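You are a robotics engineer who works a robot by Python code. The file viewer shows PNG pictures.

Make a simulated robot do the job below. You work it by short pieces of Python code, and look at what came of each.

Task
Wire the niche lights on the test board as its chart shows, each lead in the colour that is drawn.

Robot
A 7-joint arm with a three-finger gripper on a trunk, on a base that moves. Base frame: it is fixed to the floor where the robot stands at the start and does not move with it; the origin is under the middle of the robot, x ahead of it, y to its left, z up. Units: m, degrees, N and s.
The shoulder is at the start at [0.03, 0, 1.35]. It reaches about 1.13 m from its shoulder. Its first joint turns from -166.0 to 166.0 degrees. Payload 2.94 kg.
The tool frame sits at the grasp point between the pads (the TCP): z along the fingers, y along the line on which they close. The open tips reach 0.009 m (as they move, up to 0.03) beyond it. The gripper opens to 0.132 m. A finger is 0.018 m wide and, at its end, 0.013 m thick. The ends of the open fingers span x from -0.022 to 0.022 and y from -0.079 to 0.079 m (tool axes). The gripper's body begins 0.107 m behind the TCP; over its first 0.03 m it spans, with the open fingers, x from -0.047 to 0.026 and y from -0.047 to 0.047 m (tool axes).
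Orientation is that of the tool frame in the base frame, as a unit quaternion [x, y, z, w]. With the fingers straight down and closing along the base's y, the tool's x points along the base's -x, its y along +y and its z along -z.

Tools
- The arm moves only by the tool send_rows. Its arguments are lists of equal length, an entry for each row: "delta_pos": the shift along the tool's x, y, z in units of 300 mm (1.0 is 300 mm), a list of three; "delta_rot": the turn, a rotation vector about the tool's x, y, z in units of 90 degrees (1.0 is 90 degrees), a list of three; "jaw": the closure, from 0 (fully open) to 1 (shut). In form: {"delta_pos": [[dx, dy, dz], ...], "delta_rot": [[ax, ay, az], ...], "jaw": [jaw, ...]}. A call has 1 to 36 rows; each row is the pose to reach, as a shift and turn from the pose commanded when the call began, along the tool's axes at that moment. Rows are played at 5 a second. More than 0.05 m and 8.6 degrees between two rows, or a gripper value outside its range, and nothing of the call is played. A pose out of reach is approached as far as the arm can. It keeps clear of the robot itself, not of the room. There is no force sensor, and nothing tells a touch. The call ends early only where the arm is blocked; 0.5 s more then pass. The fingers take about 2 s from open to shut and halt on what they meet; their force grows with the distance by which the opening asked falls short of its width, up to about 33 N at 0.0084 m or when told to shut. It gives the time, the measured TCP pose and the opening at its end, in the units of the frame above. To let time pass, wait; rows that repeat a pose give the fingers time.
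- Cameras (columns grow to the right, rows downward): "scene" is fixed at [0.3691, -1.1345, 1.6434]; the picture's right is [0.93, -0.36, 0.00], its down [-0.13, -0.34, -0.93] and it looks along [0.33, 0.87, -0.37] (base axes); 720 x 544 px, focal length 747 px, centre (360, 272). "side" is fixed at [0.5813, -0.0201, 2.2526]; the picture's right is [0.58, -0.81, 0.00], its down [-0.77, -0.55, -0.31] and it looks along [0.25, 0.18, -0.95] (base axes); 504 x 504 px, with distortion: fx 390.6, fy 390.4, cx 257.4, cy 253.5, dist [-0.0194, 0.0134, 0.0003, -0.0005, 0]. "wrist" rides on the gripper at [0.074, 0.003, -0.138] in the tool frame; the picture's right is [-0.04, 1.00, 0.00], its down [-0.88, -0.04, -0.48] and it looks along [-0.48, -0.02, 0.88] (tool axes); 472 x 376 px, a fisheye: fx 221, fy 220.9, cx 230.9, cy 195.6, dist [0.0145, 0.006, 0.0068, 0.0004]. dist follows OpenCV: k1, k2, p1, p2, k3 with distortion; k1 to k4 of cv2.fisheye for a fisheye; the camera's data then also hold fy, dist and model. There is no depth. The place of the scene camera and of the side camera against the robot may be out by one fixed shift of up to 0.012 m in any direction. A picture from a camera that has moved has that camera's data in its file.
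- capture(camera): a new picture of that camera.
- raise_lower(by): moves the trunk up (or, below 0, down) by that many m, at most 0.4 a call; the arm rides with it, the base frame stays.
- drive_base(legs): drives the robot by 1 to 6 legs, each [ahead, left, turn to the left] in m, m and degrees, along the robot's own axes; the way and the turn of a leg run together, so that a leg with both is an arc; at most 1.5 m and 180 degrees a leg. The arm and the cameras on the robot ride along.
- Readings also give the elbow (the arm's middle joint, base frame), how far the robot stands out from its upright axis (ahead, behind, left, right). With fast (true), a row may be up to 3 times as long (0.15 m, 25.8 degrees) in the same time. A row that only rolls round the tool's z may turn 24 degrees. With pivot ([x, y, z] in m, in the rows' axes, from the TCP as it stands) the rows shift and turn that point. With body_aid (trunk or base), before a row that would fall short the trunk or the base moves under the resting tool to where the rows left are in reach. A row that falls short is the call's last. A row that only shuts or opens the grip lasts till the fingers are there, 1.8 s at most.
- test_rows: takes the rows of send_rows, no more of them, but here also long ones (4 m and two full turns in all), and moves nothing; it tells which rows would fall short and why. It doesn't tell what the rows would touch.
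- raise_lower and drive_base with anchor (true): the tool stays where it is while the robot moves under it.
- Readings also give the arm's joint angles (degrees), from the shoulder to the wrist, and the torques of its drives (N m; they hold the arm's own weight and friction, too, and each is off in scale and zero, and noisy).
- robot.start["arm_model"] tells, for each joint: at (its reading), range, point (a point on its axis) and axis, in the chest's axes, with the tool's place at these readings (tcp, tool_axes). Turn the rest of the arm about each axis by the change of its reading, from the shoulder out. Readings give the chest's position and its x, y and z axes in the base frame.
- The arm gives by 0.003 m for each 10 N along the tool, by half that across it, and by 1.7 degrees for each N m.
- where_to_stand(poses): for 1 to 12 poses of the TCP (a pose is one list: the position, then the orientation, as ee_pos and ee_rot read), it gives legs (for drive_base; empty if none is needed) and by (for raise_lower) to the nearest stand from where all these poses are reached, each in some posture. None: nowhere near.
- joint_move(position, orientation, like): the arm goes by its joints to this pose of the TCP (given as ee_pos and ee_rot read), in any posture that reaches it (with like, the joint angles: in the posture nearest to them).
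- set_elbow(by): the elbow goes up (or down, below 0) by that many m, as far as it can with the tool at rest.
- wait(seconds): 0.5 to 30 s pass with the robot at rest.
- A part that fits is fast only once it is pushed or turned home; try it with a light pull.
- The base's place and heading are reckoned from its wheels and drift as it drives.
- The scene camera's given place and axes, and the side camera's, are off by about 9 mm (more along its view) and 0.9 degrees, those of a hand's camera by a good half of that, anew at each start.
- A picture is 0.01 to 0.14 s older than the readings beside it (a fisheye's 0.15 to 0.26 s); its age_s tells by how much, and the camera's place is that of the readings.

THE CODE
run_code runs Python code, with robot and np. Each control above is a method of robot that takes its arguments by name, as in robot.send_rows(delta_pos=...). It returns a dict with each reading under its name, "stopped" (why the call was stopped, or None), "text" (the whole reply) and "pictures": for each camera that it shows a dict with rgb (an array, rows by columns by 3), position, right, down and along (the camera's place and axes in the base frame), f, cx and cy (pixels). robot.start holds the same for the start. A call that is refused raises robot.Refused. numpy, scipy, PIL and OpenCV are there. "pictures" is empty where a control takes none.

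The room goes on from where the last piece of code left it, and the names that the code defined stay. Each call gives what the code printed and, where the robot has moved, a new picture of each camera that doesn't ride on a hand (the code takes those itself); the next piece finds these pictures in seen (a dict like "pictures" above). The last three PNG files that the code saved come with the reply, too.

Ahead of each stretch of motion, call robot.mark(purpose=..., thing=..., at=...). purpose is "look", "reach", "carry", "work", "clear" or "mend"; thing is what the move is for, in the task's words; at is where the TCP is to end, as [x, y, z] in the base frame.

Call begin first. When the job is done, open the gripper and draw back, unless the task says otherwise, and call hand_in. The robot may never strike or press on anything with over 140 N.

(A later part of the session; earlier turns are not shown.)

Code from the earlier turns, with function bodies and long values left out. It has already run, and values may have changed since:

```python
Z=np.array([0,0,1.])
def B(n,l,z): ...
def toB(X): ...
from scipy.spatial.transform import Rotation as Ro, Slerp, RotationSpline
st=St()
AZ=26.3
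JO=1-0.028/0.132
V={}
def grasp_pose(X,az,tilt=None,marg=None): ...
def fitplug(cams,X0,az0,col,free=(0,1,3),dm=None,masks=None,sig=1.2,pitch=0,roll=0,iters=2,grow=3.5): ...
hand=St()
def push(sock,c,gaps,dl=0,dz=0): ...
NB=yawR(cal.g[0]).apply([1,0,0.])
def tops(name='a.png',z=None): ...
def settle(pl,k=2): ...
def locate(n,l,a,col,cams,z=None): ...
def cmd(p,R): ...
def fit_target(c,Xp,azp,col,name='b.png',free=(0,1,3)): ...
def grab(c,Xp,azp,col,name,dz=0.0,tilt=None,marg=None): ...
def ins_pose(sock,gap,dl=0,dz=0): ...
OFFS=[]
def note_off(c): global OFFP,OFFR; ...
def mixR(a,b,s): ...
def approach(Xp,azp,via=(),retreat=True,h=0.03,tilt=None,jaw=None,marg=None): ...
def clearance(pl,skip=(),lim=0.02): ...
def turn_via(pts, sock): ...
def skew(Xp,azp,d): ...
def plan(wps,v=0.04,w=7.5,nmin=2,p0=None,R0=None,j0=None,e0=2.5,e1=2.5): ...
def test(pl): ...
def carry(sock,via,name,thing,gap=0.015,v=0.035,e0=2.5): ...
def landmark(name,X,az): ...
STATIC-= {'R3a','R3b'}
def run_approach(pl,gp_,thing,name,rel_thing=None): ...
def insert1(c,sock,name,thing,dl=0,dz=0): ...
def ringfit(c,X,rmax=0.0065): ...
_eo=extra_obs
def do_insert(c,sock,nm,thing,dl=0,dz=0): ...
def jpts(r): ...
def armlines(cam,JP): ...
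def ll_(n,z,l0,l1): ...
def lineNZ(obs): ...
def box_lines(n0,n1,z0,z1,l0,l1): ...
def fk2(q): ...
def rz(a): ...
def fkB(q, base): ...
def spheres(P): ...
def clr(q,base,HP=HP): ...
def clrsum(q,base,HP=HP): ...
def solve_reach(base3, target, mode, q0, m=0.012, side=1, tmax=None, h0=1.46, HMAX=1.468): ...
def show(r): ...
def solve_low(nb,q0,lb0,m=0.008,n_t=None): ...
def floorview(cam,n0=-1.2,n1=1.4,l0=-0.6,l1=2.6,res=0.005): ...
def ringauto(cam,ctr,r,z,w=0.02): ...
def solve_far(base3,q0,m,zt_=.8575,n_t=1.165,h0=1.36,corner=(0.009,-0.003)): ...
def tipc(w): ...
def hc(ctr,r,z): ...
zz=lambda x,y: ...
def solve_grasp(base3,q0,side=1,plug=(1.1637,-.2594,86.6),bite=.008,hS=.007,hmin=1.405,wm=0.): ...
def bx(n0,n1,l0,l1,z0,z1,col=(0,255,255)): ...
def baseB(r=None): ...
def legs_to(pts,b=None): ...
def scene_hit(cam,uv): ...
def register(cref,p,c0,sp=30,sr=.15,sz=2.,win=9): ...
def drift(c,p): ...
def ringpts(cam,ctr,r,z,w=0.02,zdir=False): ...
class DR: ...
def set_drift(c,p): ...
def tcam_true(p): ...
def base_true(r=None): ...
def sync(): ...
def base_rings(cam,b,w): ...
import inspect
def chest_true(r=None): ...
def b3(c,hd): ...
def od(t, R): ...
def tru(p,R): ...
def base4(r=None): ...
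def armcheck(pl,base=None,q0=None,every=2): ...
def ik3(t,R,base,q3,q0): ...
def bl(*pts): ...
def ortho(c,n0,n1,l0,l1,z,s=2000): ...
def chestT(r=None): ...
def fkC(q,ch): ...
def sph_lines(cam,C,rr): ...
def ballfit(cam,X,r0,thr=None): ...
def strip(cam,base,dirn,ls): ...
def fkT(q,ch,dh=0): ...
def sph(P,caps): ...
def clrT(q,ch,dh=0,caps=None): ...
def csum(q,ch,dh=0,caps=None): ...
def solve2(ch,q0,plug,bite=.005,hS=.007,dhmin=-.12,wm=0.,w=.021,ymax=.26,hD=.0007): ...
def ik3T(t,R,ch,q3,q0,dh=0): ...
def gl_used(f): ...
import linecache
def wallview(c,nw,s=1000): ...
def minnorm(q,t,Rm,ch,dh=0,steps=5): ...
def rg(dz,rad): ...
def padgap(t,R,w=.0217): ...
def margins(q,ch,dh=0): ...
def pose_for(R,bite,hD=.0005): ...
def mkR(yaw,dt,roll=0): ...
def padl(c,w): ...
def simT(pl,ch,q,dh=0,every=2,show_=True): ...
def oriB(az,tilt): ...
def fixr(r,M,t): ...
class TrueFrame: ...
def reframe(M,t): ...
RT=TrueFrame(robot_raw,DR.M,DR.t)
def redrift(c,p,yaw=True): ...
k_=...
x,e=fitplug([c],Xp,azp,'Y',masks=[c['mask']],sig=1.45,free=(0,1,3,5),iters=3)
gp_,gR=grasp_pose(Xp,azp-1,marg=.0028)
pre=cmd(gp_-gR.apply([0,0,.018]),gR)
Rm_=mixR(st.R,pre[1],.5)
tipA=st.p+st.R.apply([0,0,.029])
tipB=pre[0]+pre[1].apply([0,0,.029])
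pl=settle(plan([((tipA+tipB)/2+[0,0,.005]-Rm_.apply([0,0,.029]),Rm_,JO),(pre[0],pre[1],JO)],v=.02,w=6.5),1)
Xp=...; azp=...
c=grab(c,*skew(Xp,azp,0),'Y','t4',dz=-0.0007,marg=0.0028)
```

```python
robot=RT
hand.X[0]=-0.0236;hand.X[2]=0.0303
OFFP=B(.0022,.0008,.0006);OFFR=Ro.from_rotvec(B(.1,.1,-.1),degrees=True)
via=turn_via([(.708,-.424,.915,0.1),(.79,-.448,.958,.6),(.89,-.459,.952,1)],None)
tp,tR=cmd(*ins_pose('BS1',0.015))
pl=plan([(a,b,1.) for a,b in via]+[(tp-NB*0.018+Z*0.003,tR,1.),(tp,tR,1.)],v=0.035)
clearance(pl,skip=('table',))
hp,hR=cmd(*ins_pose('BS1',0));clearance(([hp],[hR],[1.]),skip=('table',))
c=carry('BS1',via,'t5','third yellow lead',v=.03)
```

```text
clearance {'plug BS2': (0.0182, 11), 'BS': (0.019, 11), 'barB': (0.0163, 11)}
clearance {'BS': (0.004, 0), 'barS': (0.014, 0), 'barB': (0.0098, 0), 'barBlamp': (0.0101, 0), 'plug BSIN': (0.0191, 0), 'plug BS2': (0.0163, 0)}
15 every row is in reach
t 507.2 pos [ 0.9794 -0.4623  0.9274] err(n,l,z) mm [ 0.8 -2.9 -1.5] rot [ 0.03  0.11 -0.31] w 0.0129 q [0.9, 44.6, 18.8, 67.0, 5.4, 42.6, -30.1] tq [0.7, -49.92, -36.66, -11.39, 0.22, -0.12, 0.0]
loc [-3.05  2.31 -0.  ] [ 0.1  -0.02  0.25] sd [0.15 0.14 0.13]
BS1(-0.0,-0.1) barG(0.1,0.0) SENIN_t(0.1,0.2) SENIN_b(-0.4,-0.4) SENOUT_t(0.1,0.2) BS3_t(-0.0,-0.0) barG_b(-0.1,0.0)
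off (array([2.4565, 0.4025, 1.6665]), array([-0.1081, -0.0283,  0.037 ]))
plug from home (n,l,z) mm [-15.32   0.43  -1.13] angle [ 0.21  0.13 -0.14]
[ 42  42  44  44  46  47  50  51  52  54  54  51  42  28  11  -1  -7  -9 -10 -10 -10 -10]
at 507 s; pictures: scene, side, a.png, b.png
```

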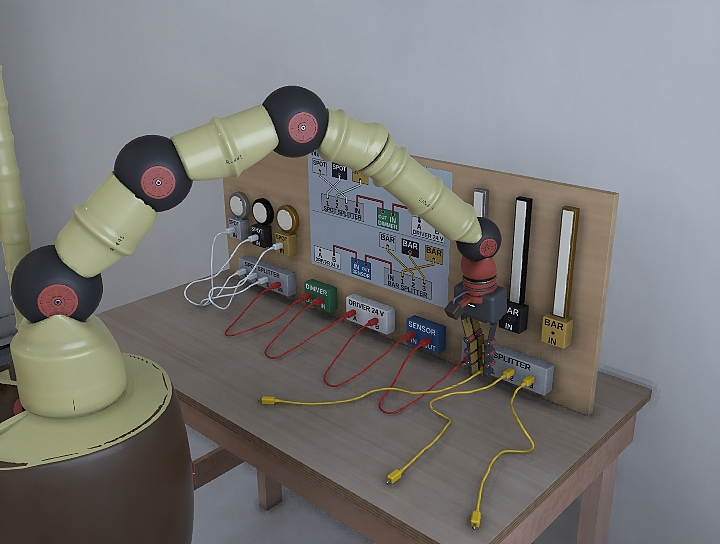

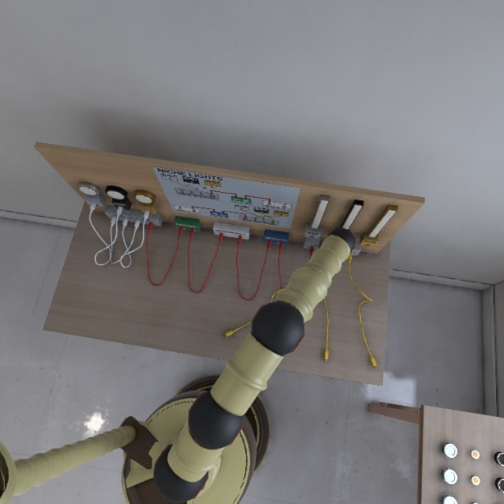

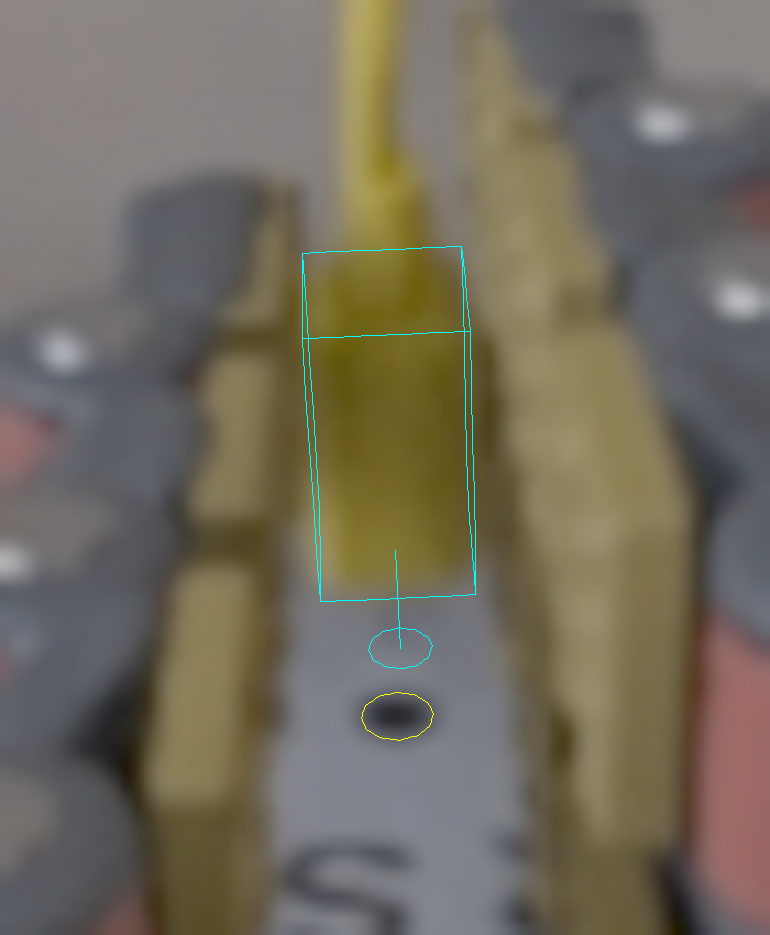

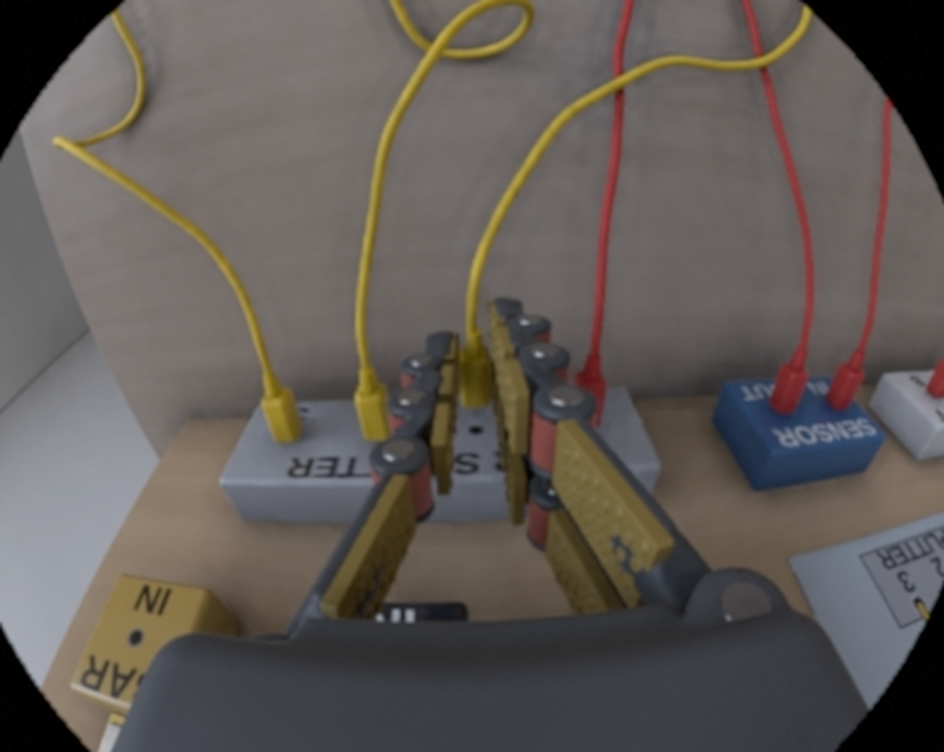

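```python
robot=RT
redrift(c,V['t5']);note_off(c)
hand.X[0]=-0.0235
c=do_insert(c,'BS1','t6','third yellow lead',dl=0.0002,dz=0.0)
cs,cd=tops('b.png')
```

```text
drift update [-3.   2.3 -0. ] 0.25
off (array([-0.6009,  2.7127,  1.6665]), array([-0.108 , -0.0285,  0.2823]))
socket seen off by l,z -0.0 -0.09
plug from home (n,l,z) mm [-15.42   0.43  -1.14] angle [ 0.21  0.13 -0.14]
t 508.6 pos [ 0.9846 -0.4594  0.9298] err(n,l,z) mm [-1.2 -2.1 -0.2] rot [0.16 0.14 0.25] w 0.0129 q [0.6, 45.8, 18.1, 65.4, 5.2, 43.7, -30.2] tq [0.7, -51.55, -39.04, -13.7, -0.03, -1.64, 0.11]
dtq [ 0.  -1.6 -2.4 -2.3 -0.2 -1.5  0.1]
loc [-0.17 -1.6  -0.59] [ 0.04 -0.08  0.01] sd [0.22 0.21 0.12]
plug from home (n,l,z) mm [-7.63 -0.17  0.79] angle [-0.    0.06  0.56]
[ 41  42  42  43  44  46  48  49  51  52  52  50  42  28  13   1  -5  -7  -7  -8  -9 -10]
t 509.4 pos [ 0.99   -0.4589  0.9289] err(n,l,z) mm [-6.4 -1.6 -1.1] rot [0.29 0.69 0.37] w 0.0129 q [0.3, 47.4, 17.2, 63.4, 4.9, 45.3, -29.7] tq [-0.12, -54.01, -41.34, -16.1, 0.78, -4.53, 0.08]
dtq push [-0.8 -4.1 -4.7 -4.7  0.6 -4.4  0.1]
t 510.5 pos [ 0.9888 -0.4597  0.9283] err(n,l,z) mm [ 1.8 -2.3 -1.7] rot [ 0.02 -0.43  0.38] w 0.0129 q [0.6, 45.5, 18.2, 65.5, 5.6, 42.9, -30.6] tq [4.98, -51.61, -34.22, -8.84, -1.09, 1.44, 0.04]
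dtq pull [ 4.3 -1.7  2.4  2.6 -1.3  1.6  0. ]
loc [ 1.61 -1.52 -0.16] [-0.01 -0.06 -0.06] sd [0.21 0.19 0.11]
plug from home (n,l,z) mm [-0.24 -0.15  0.52] angle [-0.11 -0.49  0.63]
[37 38 38 39 41 43 44 46 48 50 51 48 40 25 10  0 -4 -6 -5 -5 -5 -3]
SEATED BS1
at 510 s; pictures: scene, side, a.png, b.png
```

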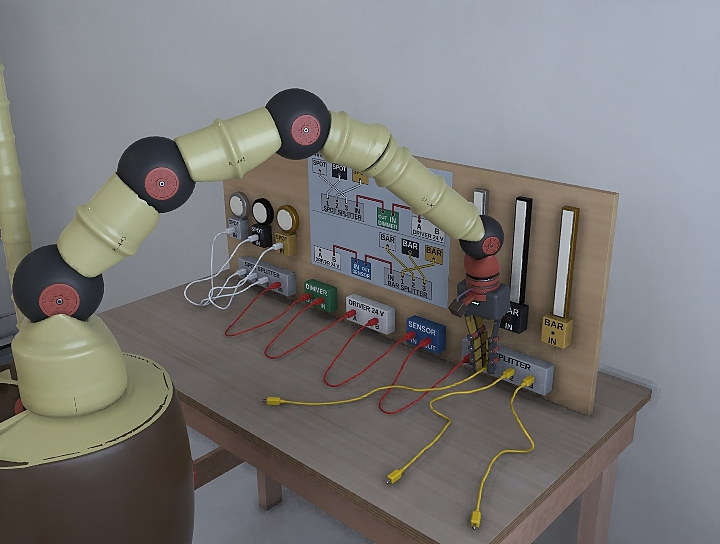

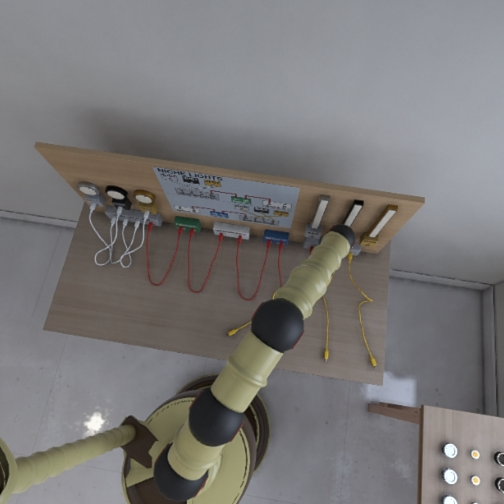

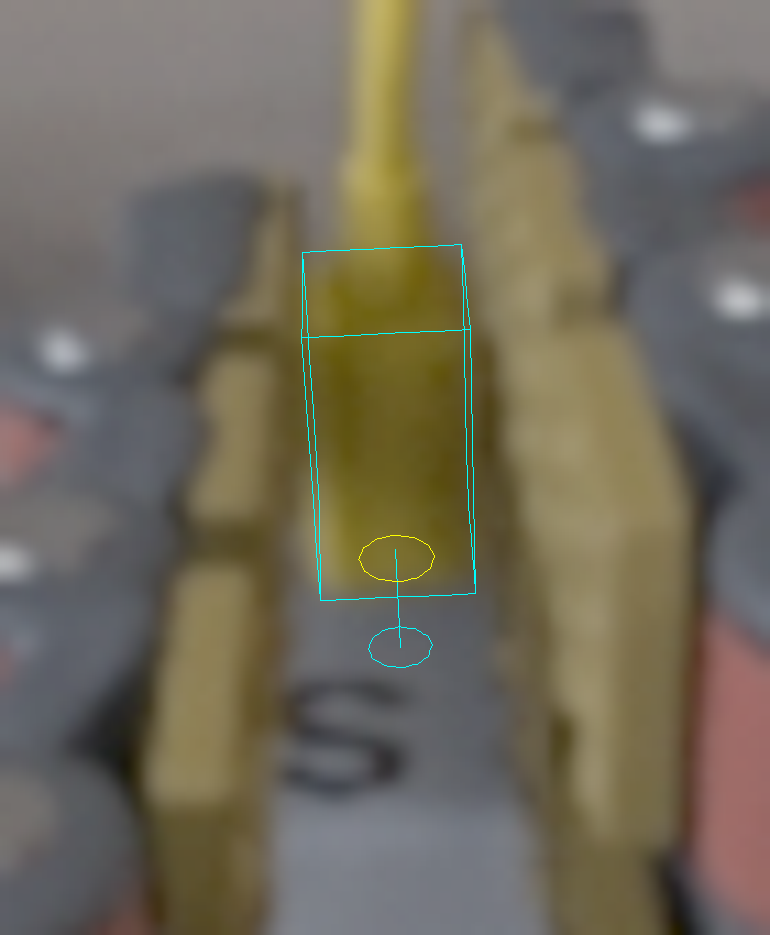

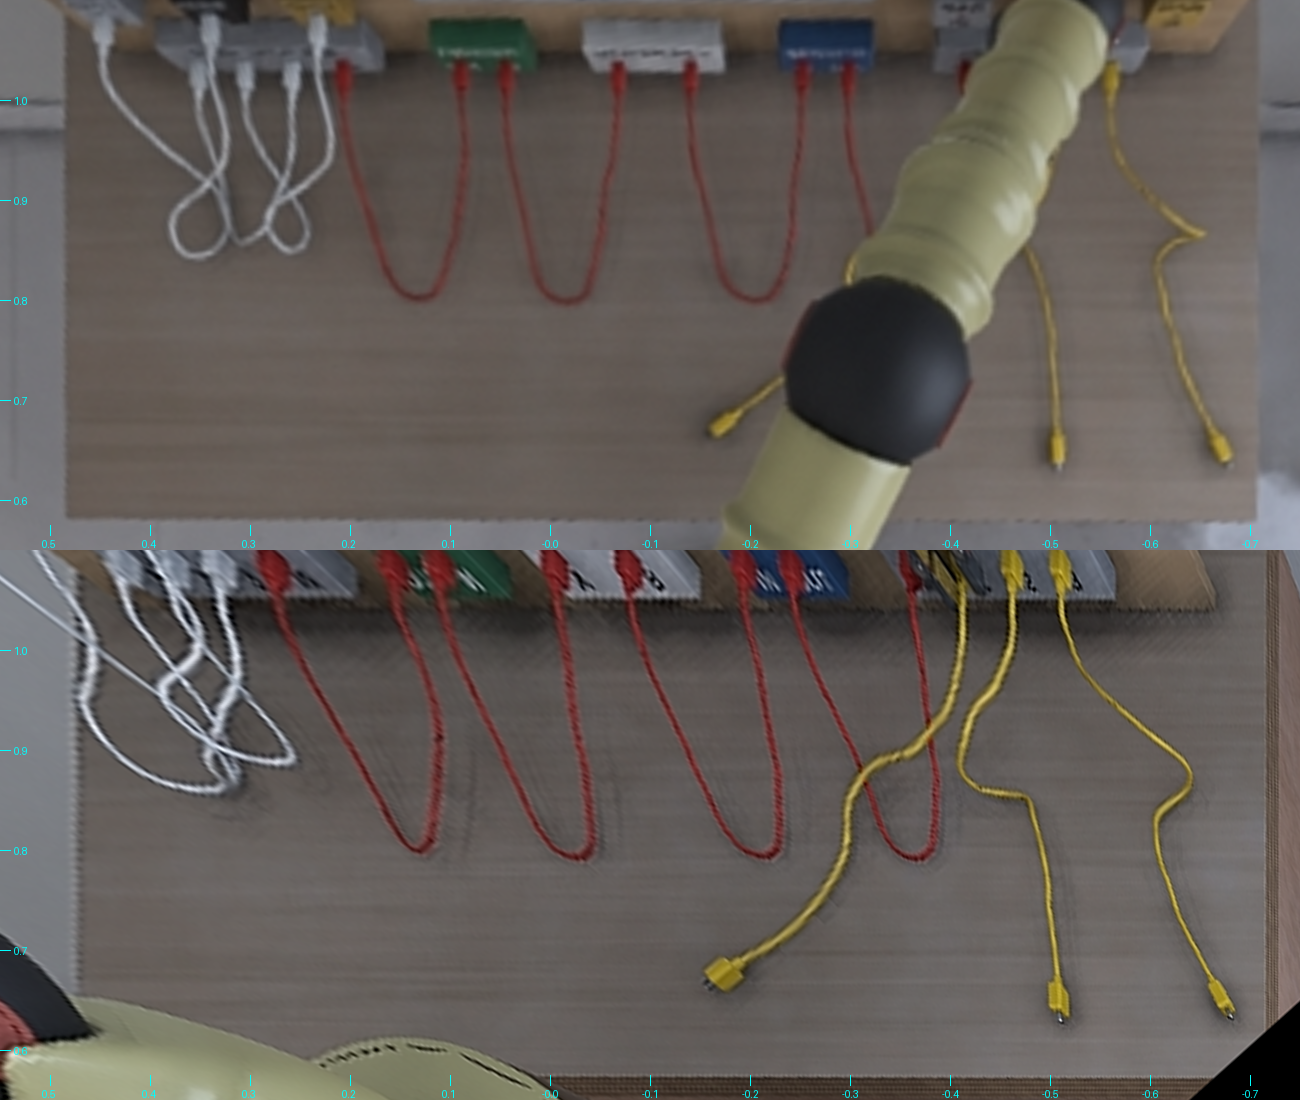

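```python
robot=RT
X3,a3=locate(.675,-.172,127,'Y',[cs,cd]);landmark('Y3f',X3,a3)
Xp,azp=locate(.652,-.671,-153,'Y',[cs,cd])
OFFP=B(-.0005,.002,.0015);OFFR=Ro.from_rotvec(B(-.05,0,.1),degrees=True)
pl,gp_,ok=approach(Xp,azp-1,via=[B(.905,-.50,.995),B(.77,-.60,.985)],marg=.0028)
r=clearance(pl,skip=('table','plug BS1'))
if ok and min(v[0] for v in r.values())>0.004:
    c=run_approach(pl,gp_,'first yellow lead, other plug','u1',rel_thing='third yellow lead')
    Xp,azp=fit_target(c,Xp,azp,'Y')
```

```text
plug [ 0.676  -0.1732  0.8535] 127.3 5.06
plug [ 0.6522 -0.671   0.8535] -152.7 7.26
23 every row is in reach
q end [[ 24.9  36.3  25.9  76.9 -11.5  43.3 110.9   0. ]
 [ 25.4  39.   26.7  75.6 -12.   41.1 111.2   0. ]]
clearance {'BS': (0.01, 0), 'barS': (0.0192, 0), 'barBlamp': (0.0165, 0), 'plug BSIN': (0.0143, 0), 'plug BS2': (0.0127, 0)}
t 517.5 pos [ 0.6676 -0.6636  0.9104] err(n,l,z) mm [-2.7 -3.5 -1.6] rot [ 0.26 -0.13  0.21] w 0.0276 q [25.6, 35.2, 26.5, 77.1, -11.1, 43.3, 110.3] tq [0.08, -44.63, -33.9, -9.64, -0.2, 0.21, 0.01]
loc [ 2.08 -0.2  -0.37] [ 0.02 -0.    0.13] sd [0.36 0.34 0.5 ]
Y2f(0.0,-0.1) Y1f(-0.0,0.1)
off (array([0.8169, 3.2754, 1.5815]), array([-0.3495,  0.0891, -0.3585]))
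target moved [-0.3 -0.2  0. ] -0.5 fit 7.46 [0. 0.]
at 518 s; pictures: scene, side, a.png, b.png
```

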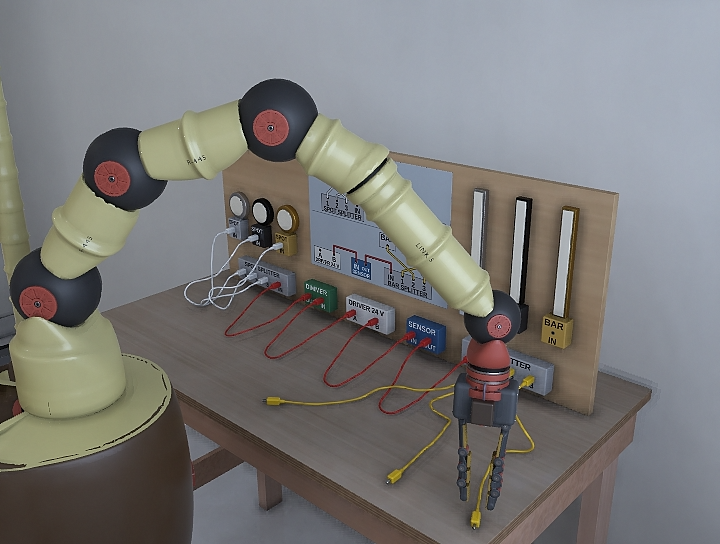

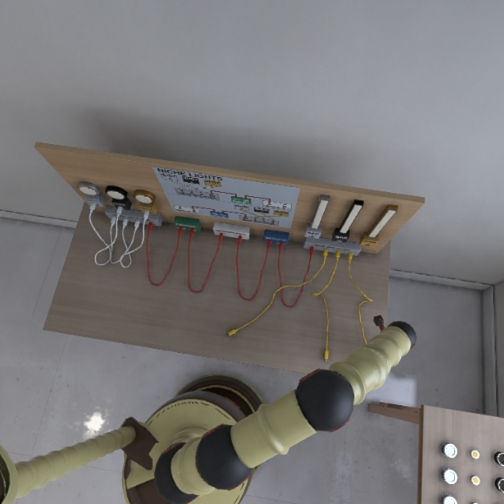

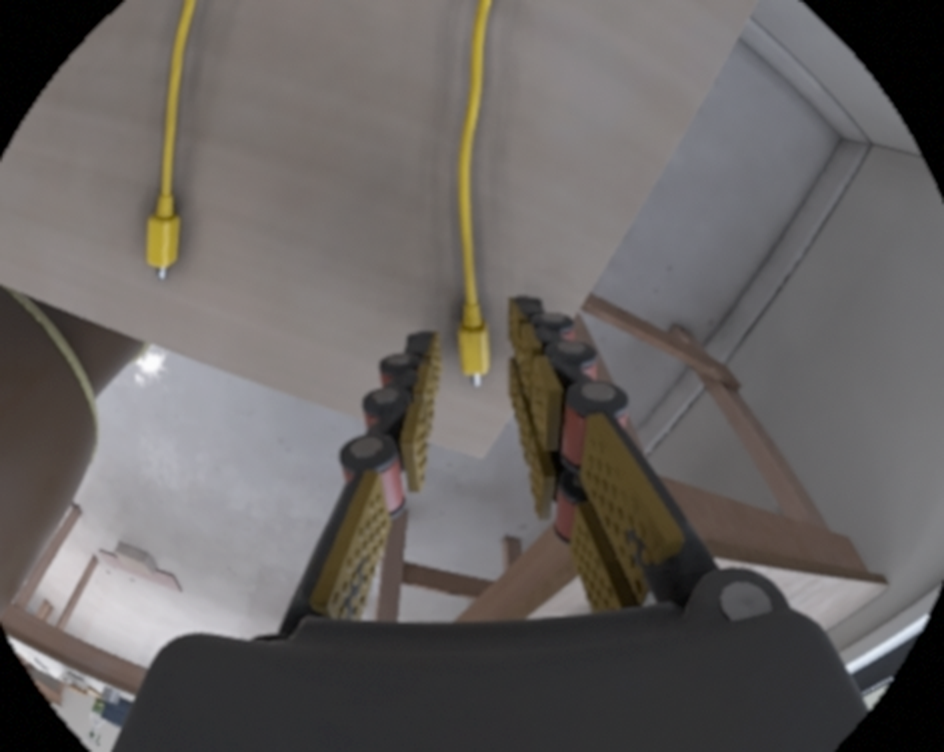

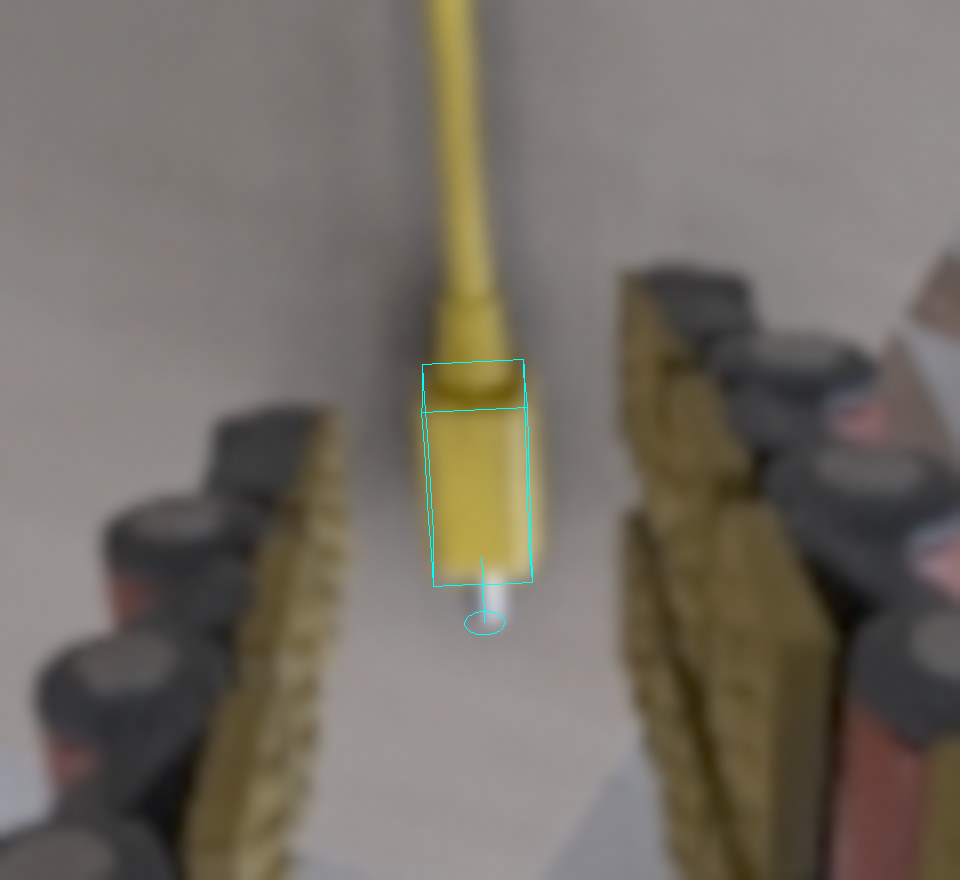

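```python
robot=RT
STATIC.discard('Y1f')
c=grab(c,*skew(Xp,azp,0),'Y','u2',dz=-0.0004,marg=0.0028)
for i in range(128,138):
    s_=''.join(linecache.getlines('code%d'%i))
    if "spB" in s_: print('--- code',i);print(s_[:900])
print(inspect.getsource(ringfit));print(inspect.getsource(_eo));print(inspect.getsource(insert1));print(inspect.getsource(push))
```

```text
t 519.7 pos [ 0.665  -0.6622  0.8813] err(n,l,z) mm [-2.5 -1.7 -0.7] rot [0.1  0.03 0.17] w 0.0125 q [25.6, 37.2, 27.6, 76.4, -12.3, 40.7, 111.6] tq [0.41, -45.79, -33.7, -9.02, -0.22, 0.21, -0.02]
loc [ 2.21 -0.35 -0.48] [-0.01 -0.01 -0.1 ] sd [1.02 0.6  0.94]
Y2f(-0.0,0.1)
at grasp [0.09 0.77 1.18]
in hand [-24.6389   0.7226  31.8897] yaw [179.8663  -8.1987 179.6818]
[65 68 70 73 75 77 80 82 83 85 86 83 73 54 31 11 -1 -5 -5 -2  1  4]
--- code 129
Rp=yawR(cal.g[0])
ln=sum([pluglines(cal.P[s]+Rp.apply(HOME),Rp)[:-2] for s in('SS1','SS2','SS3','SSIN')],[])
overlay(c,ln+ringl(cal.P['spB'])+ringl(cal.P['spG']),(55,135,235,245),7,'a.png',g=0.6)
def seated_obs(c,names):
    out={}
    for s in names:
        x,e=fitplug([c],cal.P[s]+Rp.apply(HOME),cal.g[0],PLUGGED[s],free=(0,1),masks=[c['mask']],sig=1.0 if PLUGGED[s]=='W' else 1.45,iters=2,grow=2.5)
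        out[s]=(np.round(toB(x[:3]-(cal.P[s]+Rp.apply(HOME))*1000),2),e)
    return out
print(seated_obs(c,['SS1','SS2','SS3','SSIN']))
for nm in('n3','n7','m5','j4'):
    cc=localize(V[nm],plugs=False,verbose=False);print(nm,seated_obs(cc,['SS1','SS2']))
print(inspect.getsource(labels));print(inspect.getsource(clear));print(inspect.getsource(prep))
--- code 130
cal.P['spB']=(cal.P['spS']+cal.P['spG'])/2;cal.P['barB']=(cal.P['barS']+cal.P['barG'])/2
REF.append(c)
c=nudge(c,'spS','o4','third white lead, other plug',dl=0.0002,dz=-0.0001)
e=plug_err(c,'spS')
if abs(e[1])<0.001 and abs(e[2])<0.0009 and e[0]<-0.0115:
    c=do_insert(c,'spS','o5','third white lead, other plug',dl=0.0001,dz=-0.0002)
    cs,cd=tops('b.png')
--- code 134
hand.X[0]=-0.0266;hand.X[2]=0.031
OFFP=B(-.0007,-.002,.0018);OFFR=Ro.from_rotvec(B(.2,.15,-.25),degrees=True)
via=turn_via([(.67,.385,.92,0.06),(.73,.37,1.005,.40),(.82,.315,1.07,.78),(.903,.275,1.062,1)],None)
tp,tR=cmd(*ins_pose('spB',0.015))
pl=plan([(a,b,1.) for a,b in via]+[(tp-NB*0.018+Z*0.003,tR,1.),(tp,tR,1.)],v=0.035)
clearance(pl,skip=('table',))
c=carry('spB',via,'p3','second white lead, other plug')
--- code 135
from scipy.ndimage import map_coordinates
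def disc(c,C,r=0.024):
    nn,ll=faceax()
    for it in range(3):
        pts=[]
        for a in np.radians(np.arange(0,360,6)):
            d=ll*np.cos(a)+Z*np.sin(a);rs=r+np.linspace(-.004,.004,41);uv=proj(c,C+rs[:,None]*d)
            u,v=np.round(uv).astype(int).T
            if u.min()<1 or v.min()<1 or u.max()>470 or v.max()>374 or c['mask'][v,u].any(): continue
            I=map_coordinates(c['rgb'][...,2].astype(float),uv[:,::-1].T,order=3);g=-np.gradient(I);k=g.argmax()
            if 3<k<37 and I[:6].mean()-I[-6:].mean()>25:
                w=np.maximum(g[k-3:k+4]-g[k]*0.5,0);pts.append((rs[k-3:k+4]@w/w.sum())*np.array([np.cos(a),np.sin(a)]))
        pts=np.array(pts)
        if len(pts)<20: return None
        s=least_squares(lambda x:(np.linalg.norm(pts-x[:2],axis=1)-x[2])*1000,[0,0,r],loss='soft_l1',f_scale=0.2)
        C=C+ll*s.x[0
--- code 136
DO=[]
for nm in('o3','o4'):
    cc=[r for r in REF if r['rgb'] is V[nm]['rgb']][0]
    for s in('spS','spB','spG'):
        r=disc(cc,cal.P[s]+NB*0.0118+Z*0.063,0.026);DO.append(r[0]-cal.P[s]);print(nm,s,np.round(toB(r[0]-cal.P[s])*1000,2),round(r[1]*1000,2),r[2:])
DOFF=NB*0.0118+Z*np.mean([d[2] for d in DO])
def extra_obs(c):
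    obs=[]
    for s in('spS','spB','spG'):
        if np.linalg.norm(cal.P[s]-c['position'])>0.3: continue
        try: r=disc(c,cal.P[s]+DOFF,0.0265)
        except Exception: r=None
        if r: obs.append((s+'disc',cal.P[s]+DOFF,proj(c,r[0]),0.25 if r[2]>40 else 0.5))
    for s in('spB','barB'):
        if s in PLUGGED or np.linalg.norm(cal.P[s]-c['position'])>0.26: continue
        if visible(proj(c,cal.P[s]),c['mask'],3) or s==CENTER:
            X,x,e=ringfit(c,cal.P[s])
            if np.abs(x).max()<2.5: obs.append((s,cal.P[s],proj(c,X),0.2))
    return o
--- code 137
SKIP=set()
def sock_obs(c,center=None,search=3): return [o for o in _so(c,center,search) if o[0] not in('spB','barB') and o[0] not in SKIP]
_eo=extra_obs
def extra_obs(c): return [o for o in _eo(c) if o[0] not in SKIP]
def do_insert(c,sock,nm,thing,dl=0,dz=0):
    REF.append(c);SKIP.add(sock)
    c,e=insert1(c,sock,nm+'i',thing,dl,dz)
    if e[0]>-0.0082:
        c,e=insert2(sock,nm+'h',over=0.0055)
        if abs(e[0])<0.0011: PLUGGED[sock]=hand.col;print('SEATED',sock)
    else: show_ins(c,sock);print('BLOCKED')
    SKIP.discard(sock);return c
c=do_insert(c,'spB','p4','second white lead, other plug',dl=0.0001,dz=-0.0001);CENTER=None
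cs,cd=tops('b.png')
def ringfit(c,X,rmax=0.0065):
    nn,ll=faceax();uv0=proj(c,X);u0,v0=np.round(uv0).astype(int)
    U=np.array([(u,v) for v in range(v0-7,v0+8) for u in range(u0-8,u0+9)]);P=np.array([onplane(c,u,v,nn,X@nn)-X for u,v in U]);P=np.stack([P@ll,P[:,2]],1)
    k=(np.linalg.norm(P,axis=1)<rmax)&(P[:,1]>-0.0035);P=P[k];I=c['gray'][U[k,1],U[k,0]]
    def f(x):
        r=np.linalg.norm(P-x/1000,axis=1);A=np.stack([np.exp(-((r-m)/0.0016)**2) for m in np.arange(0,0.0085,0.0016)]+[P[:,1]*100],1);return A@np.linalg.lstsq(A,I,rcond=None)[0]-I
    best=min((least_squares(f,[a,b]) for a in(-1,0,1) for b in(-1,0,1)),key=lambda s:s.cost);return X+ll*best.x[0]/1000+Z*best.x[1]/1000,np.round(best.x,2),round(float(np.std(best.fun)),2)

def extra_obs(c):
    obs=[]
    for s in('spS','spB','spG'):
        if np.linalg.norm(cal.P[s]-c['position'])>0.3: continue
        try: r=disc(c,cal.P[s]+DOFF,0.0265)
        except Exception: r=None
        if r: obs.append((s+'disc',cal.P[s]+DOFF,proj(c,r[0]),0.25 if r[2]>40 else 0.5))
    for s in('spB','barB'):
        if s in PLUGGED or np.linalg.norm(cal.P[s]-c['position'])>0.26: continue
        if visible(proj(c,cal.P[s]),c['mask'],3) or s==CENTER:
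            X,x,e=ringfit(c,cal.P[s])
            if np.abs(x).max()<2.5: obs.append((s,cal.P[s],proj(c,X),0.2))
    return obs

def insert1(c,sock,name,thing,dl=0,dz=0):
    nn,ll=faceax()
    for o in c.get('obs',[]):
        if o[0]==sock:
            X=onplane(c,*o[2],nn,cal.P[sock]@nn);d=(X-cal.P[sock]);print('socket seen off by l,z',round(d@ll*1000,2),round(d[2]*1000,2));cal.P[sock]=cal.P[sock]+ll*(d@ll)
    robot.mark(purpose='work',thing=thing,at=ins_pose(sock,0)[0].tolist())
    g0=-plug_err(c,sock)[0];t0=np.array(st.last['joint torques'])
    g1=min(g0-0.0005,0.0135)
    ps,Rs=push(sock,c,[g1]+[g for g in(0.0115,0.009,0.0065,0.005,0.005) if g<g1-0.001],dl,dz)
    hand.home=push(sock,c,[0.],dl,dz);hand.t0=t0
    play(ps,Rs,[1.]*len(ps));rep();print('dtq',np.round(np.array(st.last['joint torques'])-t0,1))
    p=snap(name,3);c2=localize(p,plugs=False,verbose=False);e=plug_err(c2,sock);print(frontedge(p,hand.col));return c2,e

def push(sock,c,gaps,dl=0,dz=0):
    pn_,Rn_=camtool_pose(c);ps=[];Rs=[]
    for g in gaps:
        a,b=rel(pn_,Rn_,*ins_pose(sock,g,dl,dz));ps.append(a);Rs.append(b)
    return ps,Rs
at 520 s; pictures: scene, side, a.png
```

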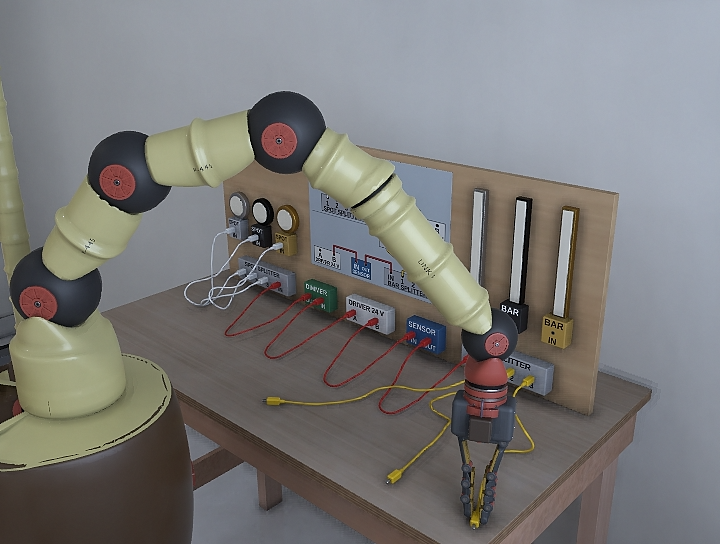

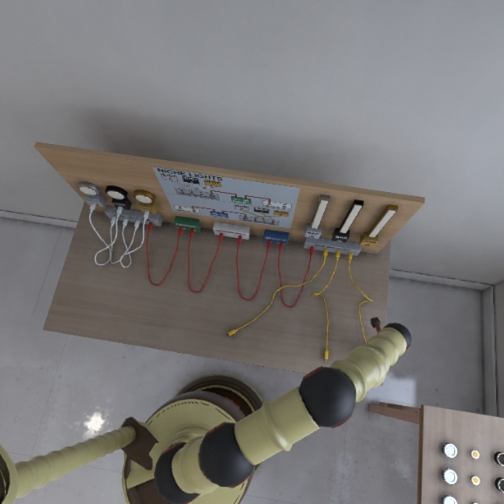

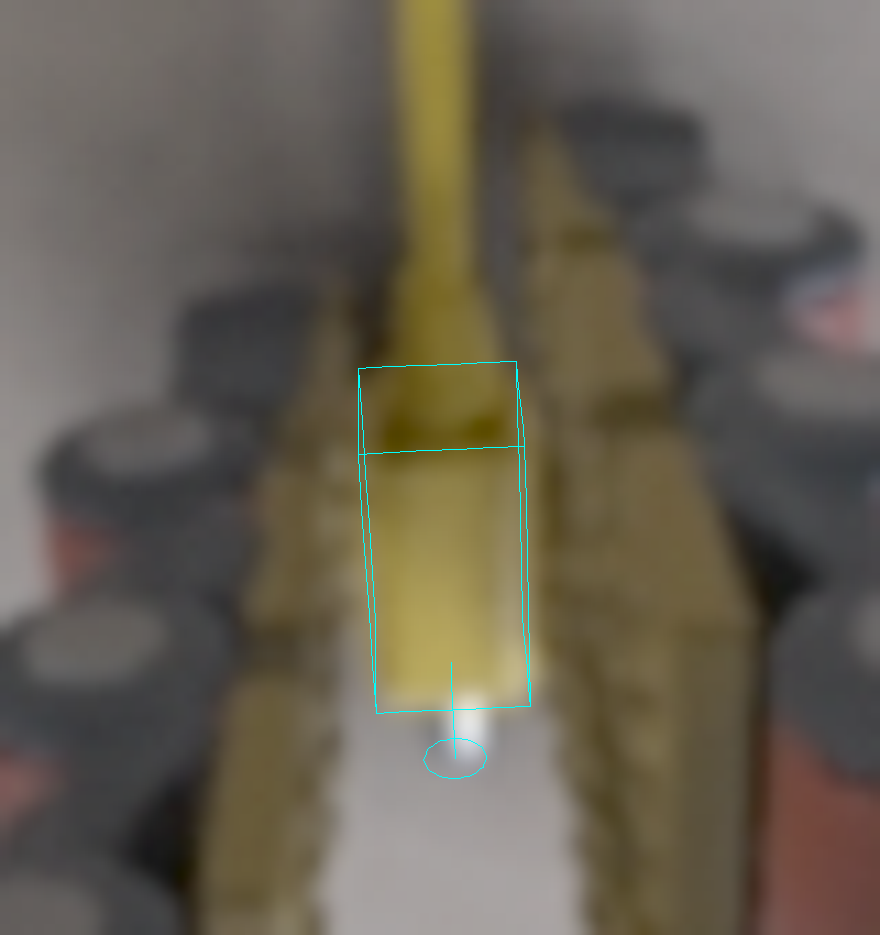

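```python
robot=RT
hand.X[0]=-0.0240;hand.X[2]=0.0313
OFFP=B(-.0003,.0028,.0014);OFFR=Ro.from_rotvec(B(-.15,0,0),degrees=True)
via=turn_via([(.672,-.66,.92,0.06),(.73,-.635,1.005,.40),(.82,-.55,1.07,.78),(.903,-.495,1.062,1)],None)
tp,tR=cmd(*ins_pose('barB',0.015))
pl=plan([(a,b,1.) for a,b in via]+[(tp-NB*0.018+Z*0.003,tR,1.),(tp,tR,1.)],v=0.035)
clearance(pl,skip=('table',))
hp,hR=cmd(*ins_pose('barB',0));clearance(([hp],[hR],[1.]),skip=('table',))
CENTER='barB'
c=carry('barB',via,'u3','first yellow lead, other plug')
```

```text
clearance {'barB': (0.0196, 22)}
clearance {'barB': (0.0046, 0), 'barBlamp': (0.0116, 0)}
26 every row is in reach
t 525.8 pos [ 0.9738 -0.4906  1.04  ] err(n,l,z) mm [-1.5 -3.2 -0.6] rot [ 0.03 -0.04 -0.18] w 0.0132 q [3.1, 39.0, 16.1, 64.5, 4.8, 52.8, -31.1] tq [0.74, -48.97, -37.55, -12.59, 0.31, -0.13, -0.06]
loc [ 0.28 -0.36 -0.37] [-0.04 -0.01  0.01] sd [0.19 0.21 0.19]
barS(-0.0,0.0) barG(0.0,-0.0) BSIN_t(0.3,-0.0) BS3_t(-0.0,0.1) barG_b(-0.1,0.1) barB(0.0,-0.1)
off (array([0.7936, 3.6874, 0.872 ]), array([0.0239, 0.0084, 0.1659]))
plug from home (n,l,z) mm [-16.09  -1.06   0.53] angle [-0.17 -0.01 -0.17]
[51 52 54 55 57 58 59 60 61 62 62 58 48 31 14  2 -3 -4 -3 -2 -2 -2]
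at 526 s; pictures: scene, side, a.png, b.png
```

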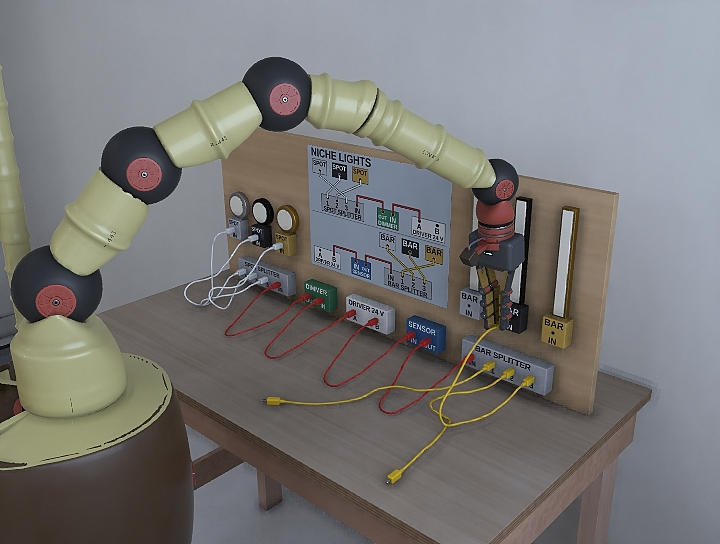

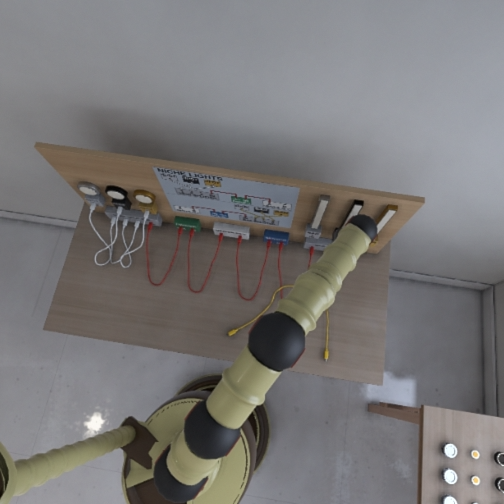

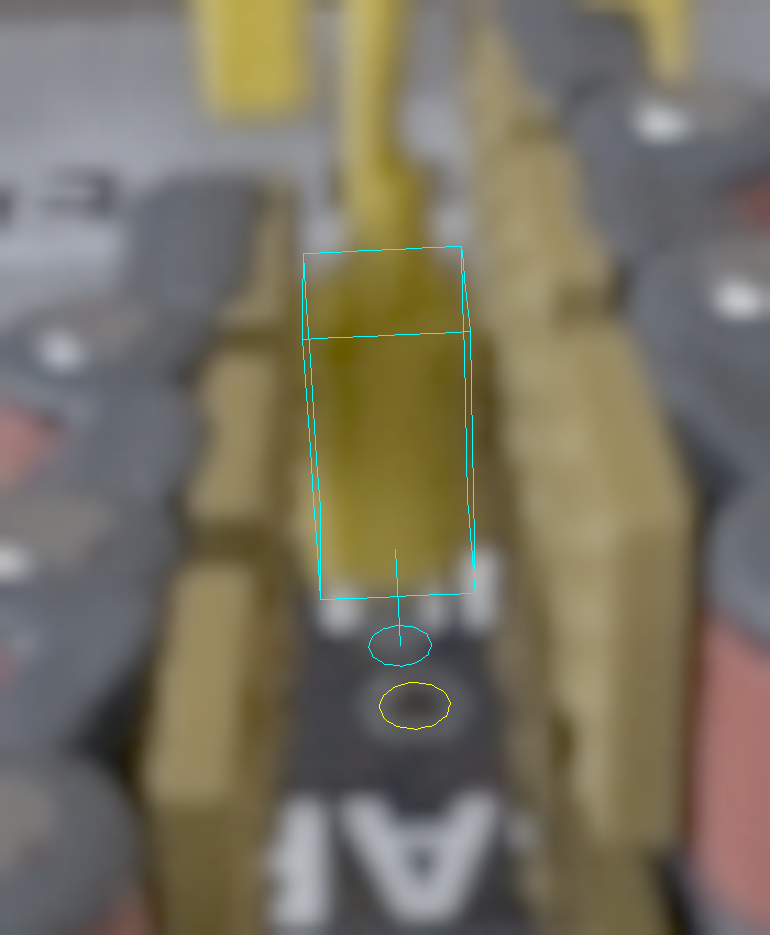

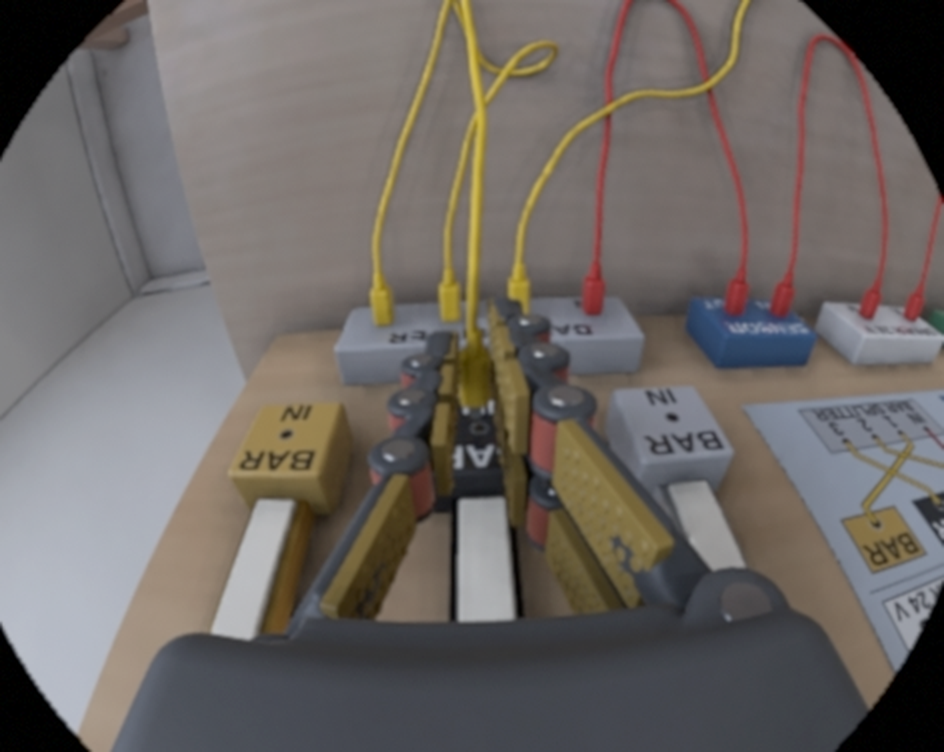

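```python
robot=RT
hand.X[0]=-0.0236
c=do_insert(c,'barB','u4','first yellow lead, other plug',dl=0.0003,dz=0.0);CENTER=None
cs,cd=tops('b.png')
```

```text
socket seen off by l,z 0.02 -0.13
plug from home (n,l,z) mm [-16.48  -1.07   0.48] angle [-0.17 -0.01 -0.17]
t 527.2 pos [ 0.9834 -0.4875  1.0408] err(n,l,z) mm [-3.3 -1.2  0.7] rot [-0.11  0.07 -0.34] w 0.0132 q [2.6, 40.6, 15.4, 62.6, 4.6, 54.0, -30.4] tq [-0.1, -49.23, -38.55, -14.06, 0.53, -1.79, 0.01]
dtq [-0.8 -0.3 -1.  -1.5  0.2 -1.7  0.1]
loc [ 0.06 -1.84 -0.68] [-0.01  0.01  0.03] sd [0.19 0.22 0.17]
plug from home (n,l,z) mm [-7.49  0.39  0.8 ] angle [-0.14  0.12 -0.2 ]
[43 44 45 46 47 49 51 52 54 55 56 54 48 35 19  5 -1 -4 -4 -4 -4 -4]
t 528.2 pos [ 0.9897 -0.4892  1.0404] err(n,l,z) mm [-7.6 -2.9  0.3] rot [0.32 0.54 0.16] w 0.0132 q [2.4, 42.9, 14.3, 60.1, 4.8, 56.0, -30.6] tq [-1.3, -50.46, -42.44, -18.45, 1.35, -5.43, 0.11]
dtq push [-2.  -1.5 -4.9 -5.9  1.  -5.3  0.2]
t 528.9 pos [ 0.9902 -0.4892  1.0394] err(n,l,z) mm [ 3.8 -3.  -0.7] rot [ 0.08 -0.46  0.14] w 0.0127 q [2.7, 40.9, 15.3, 62.3, 5.2, 53.6, -31.2] tq [2.34, -48.2, -34.66, -11.13, -0.62, 0.57, 0.08]
dtq pull [ 1.6  0.8  2.9  1.5 -0.9  0.7  0.1]
loc [ 0.25 -1.45 -0.06] [-0.05  0.11 -0.17] sd [0.18 0.22 0.17]
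plug from home (n,l,z) mm [-0.76  0.15  0.31] angle [ 0.03 -0.39  0.12]
[41 42 43 45 46 48 50 52 55 57 57 56 50 38 24 13  7  6  7  6  3 -1]
SEATED barB
at 529 s; pictures: scene, side, a.png, b.png
```

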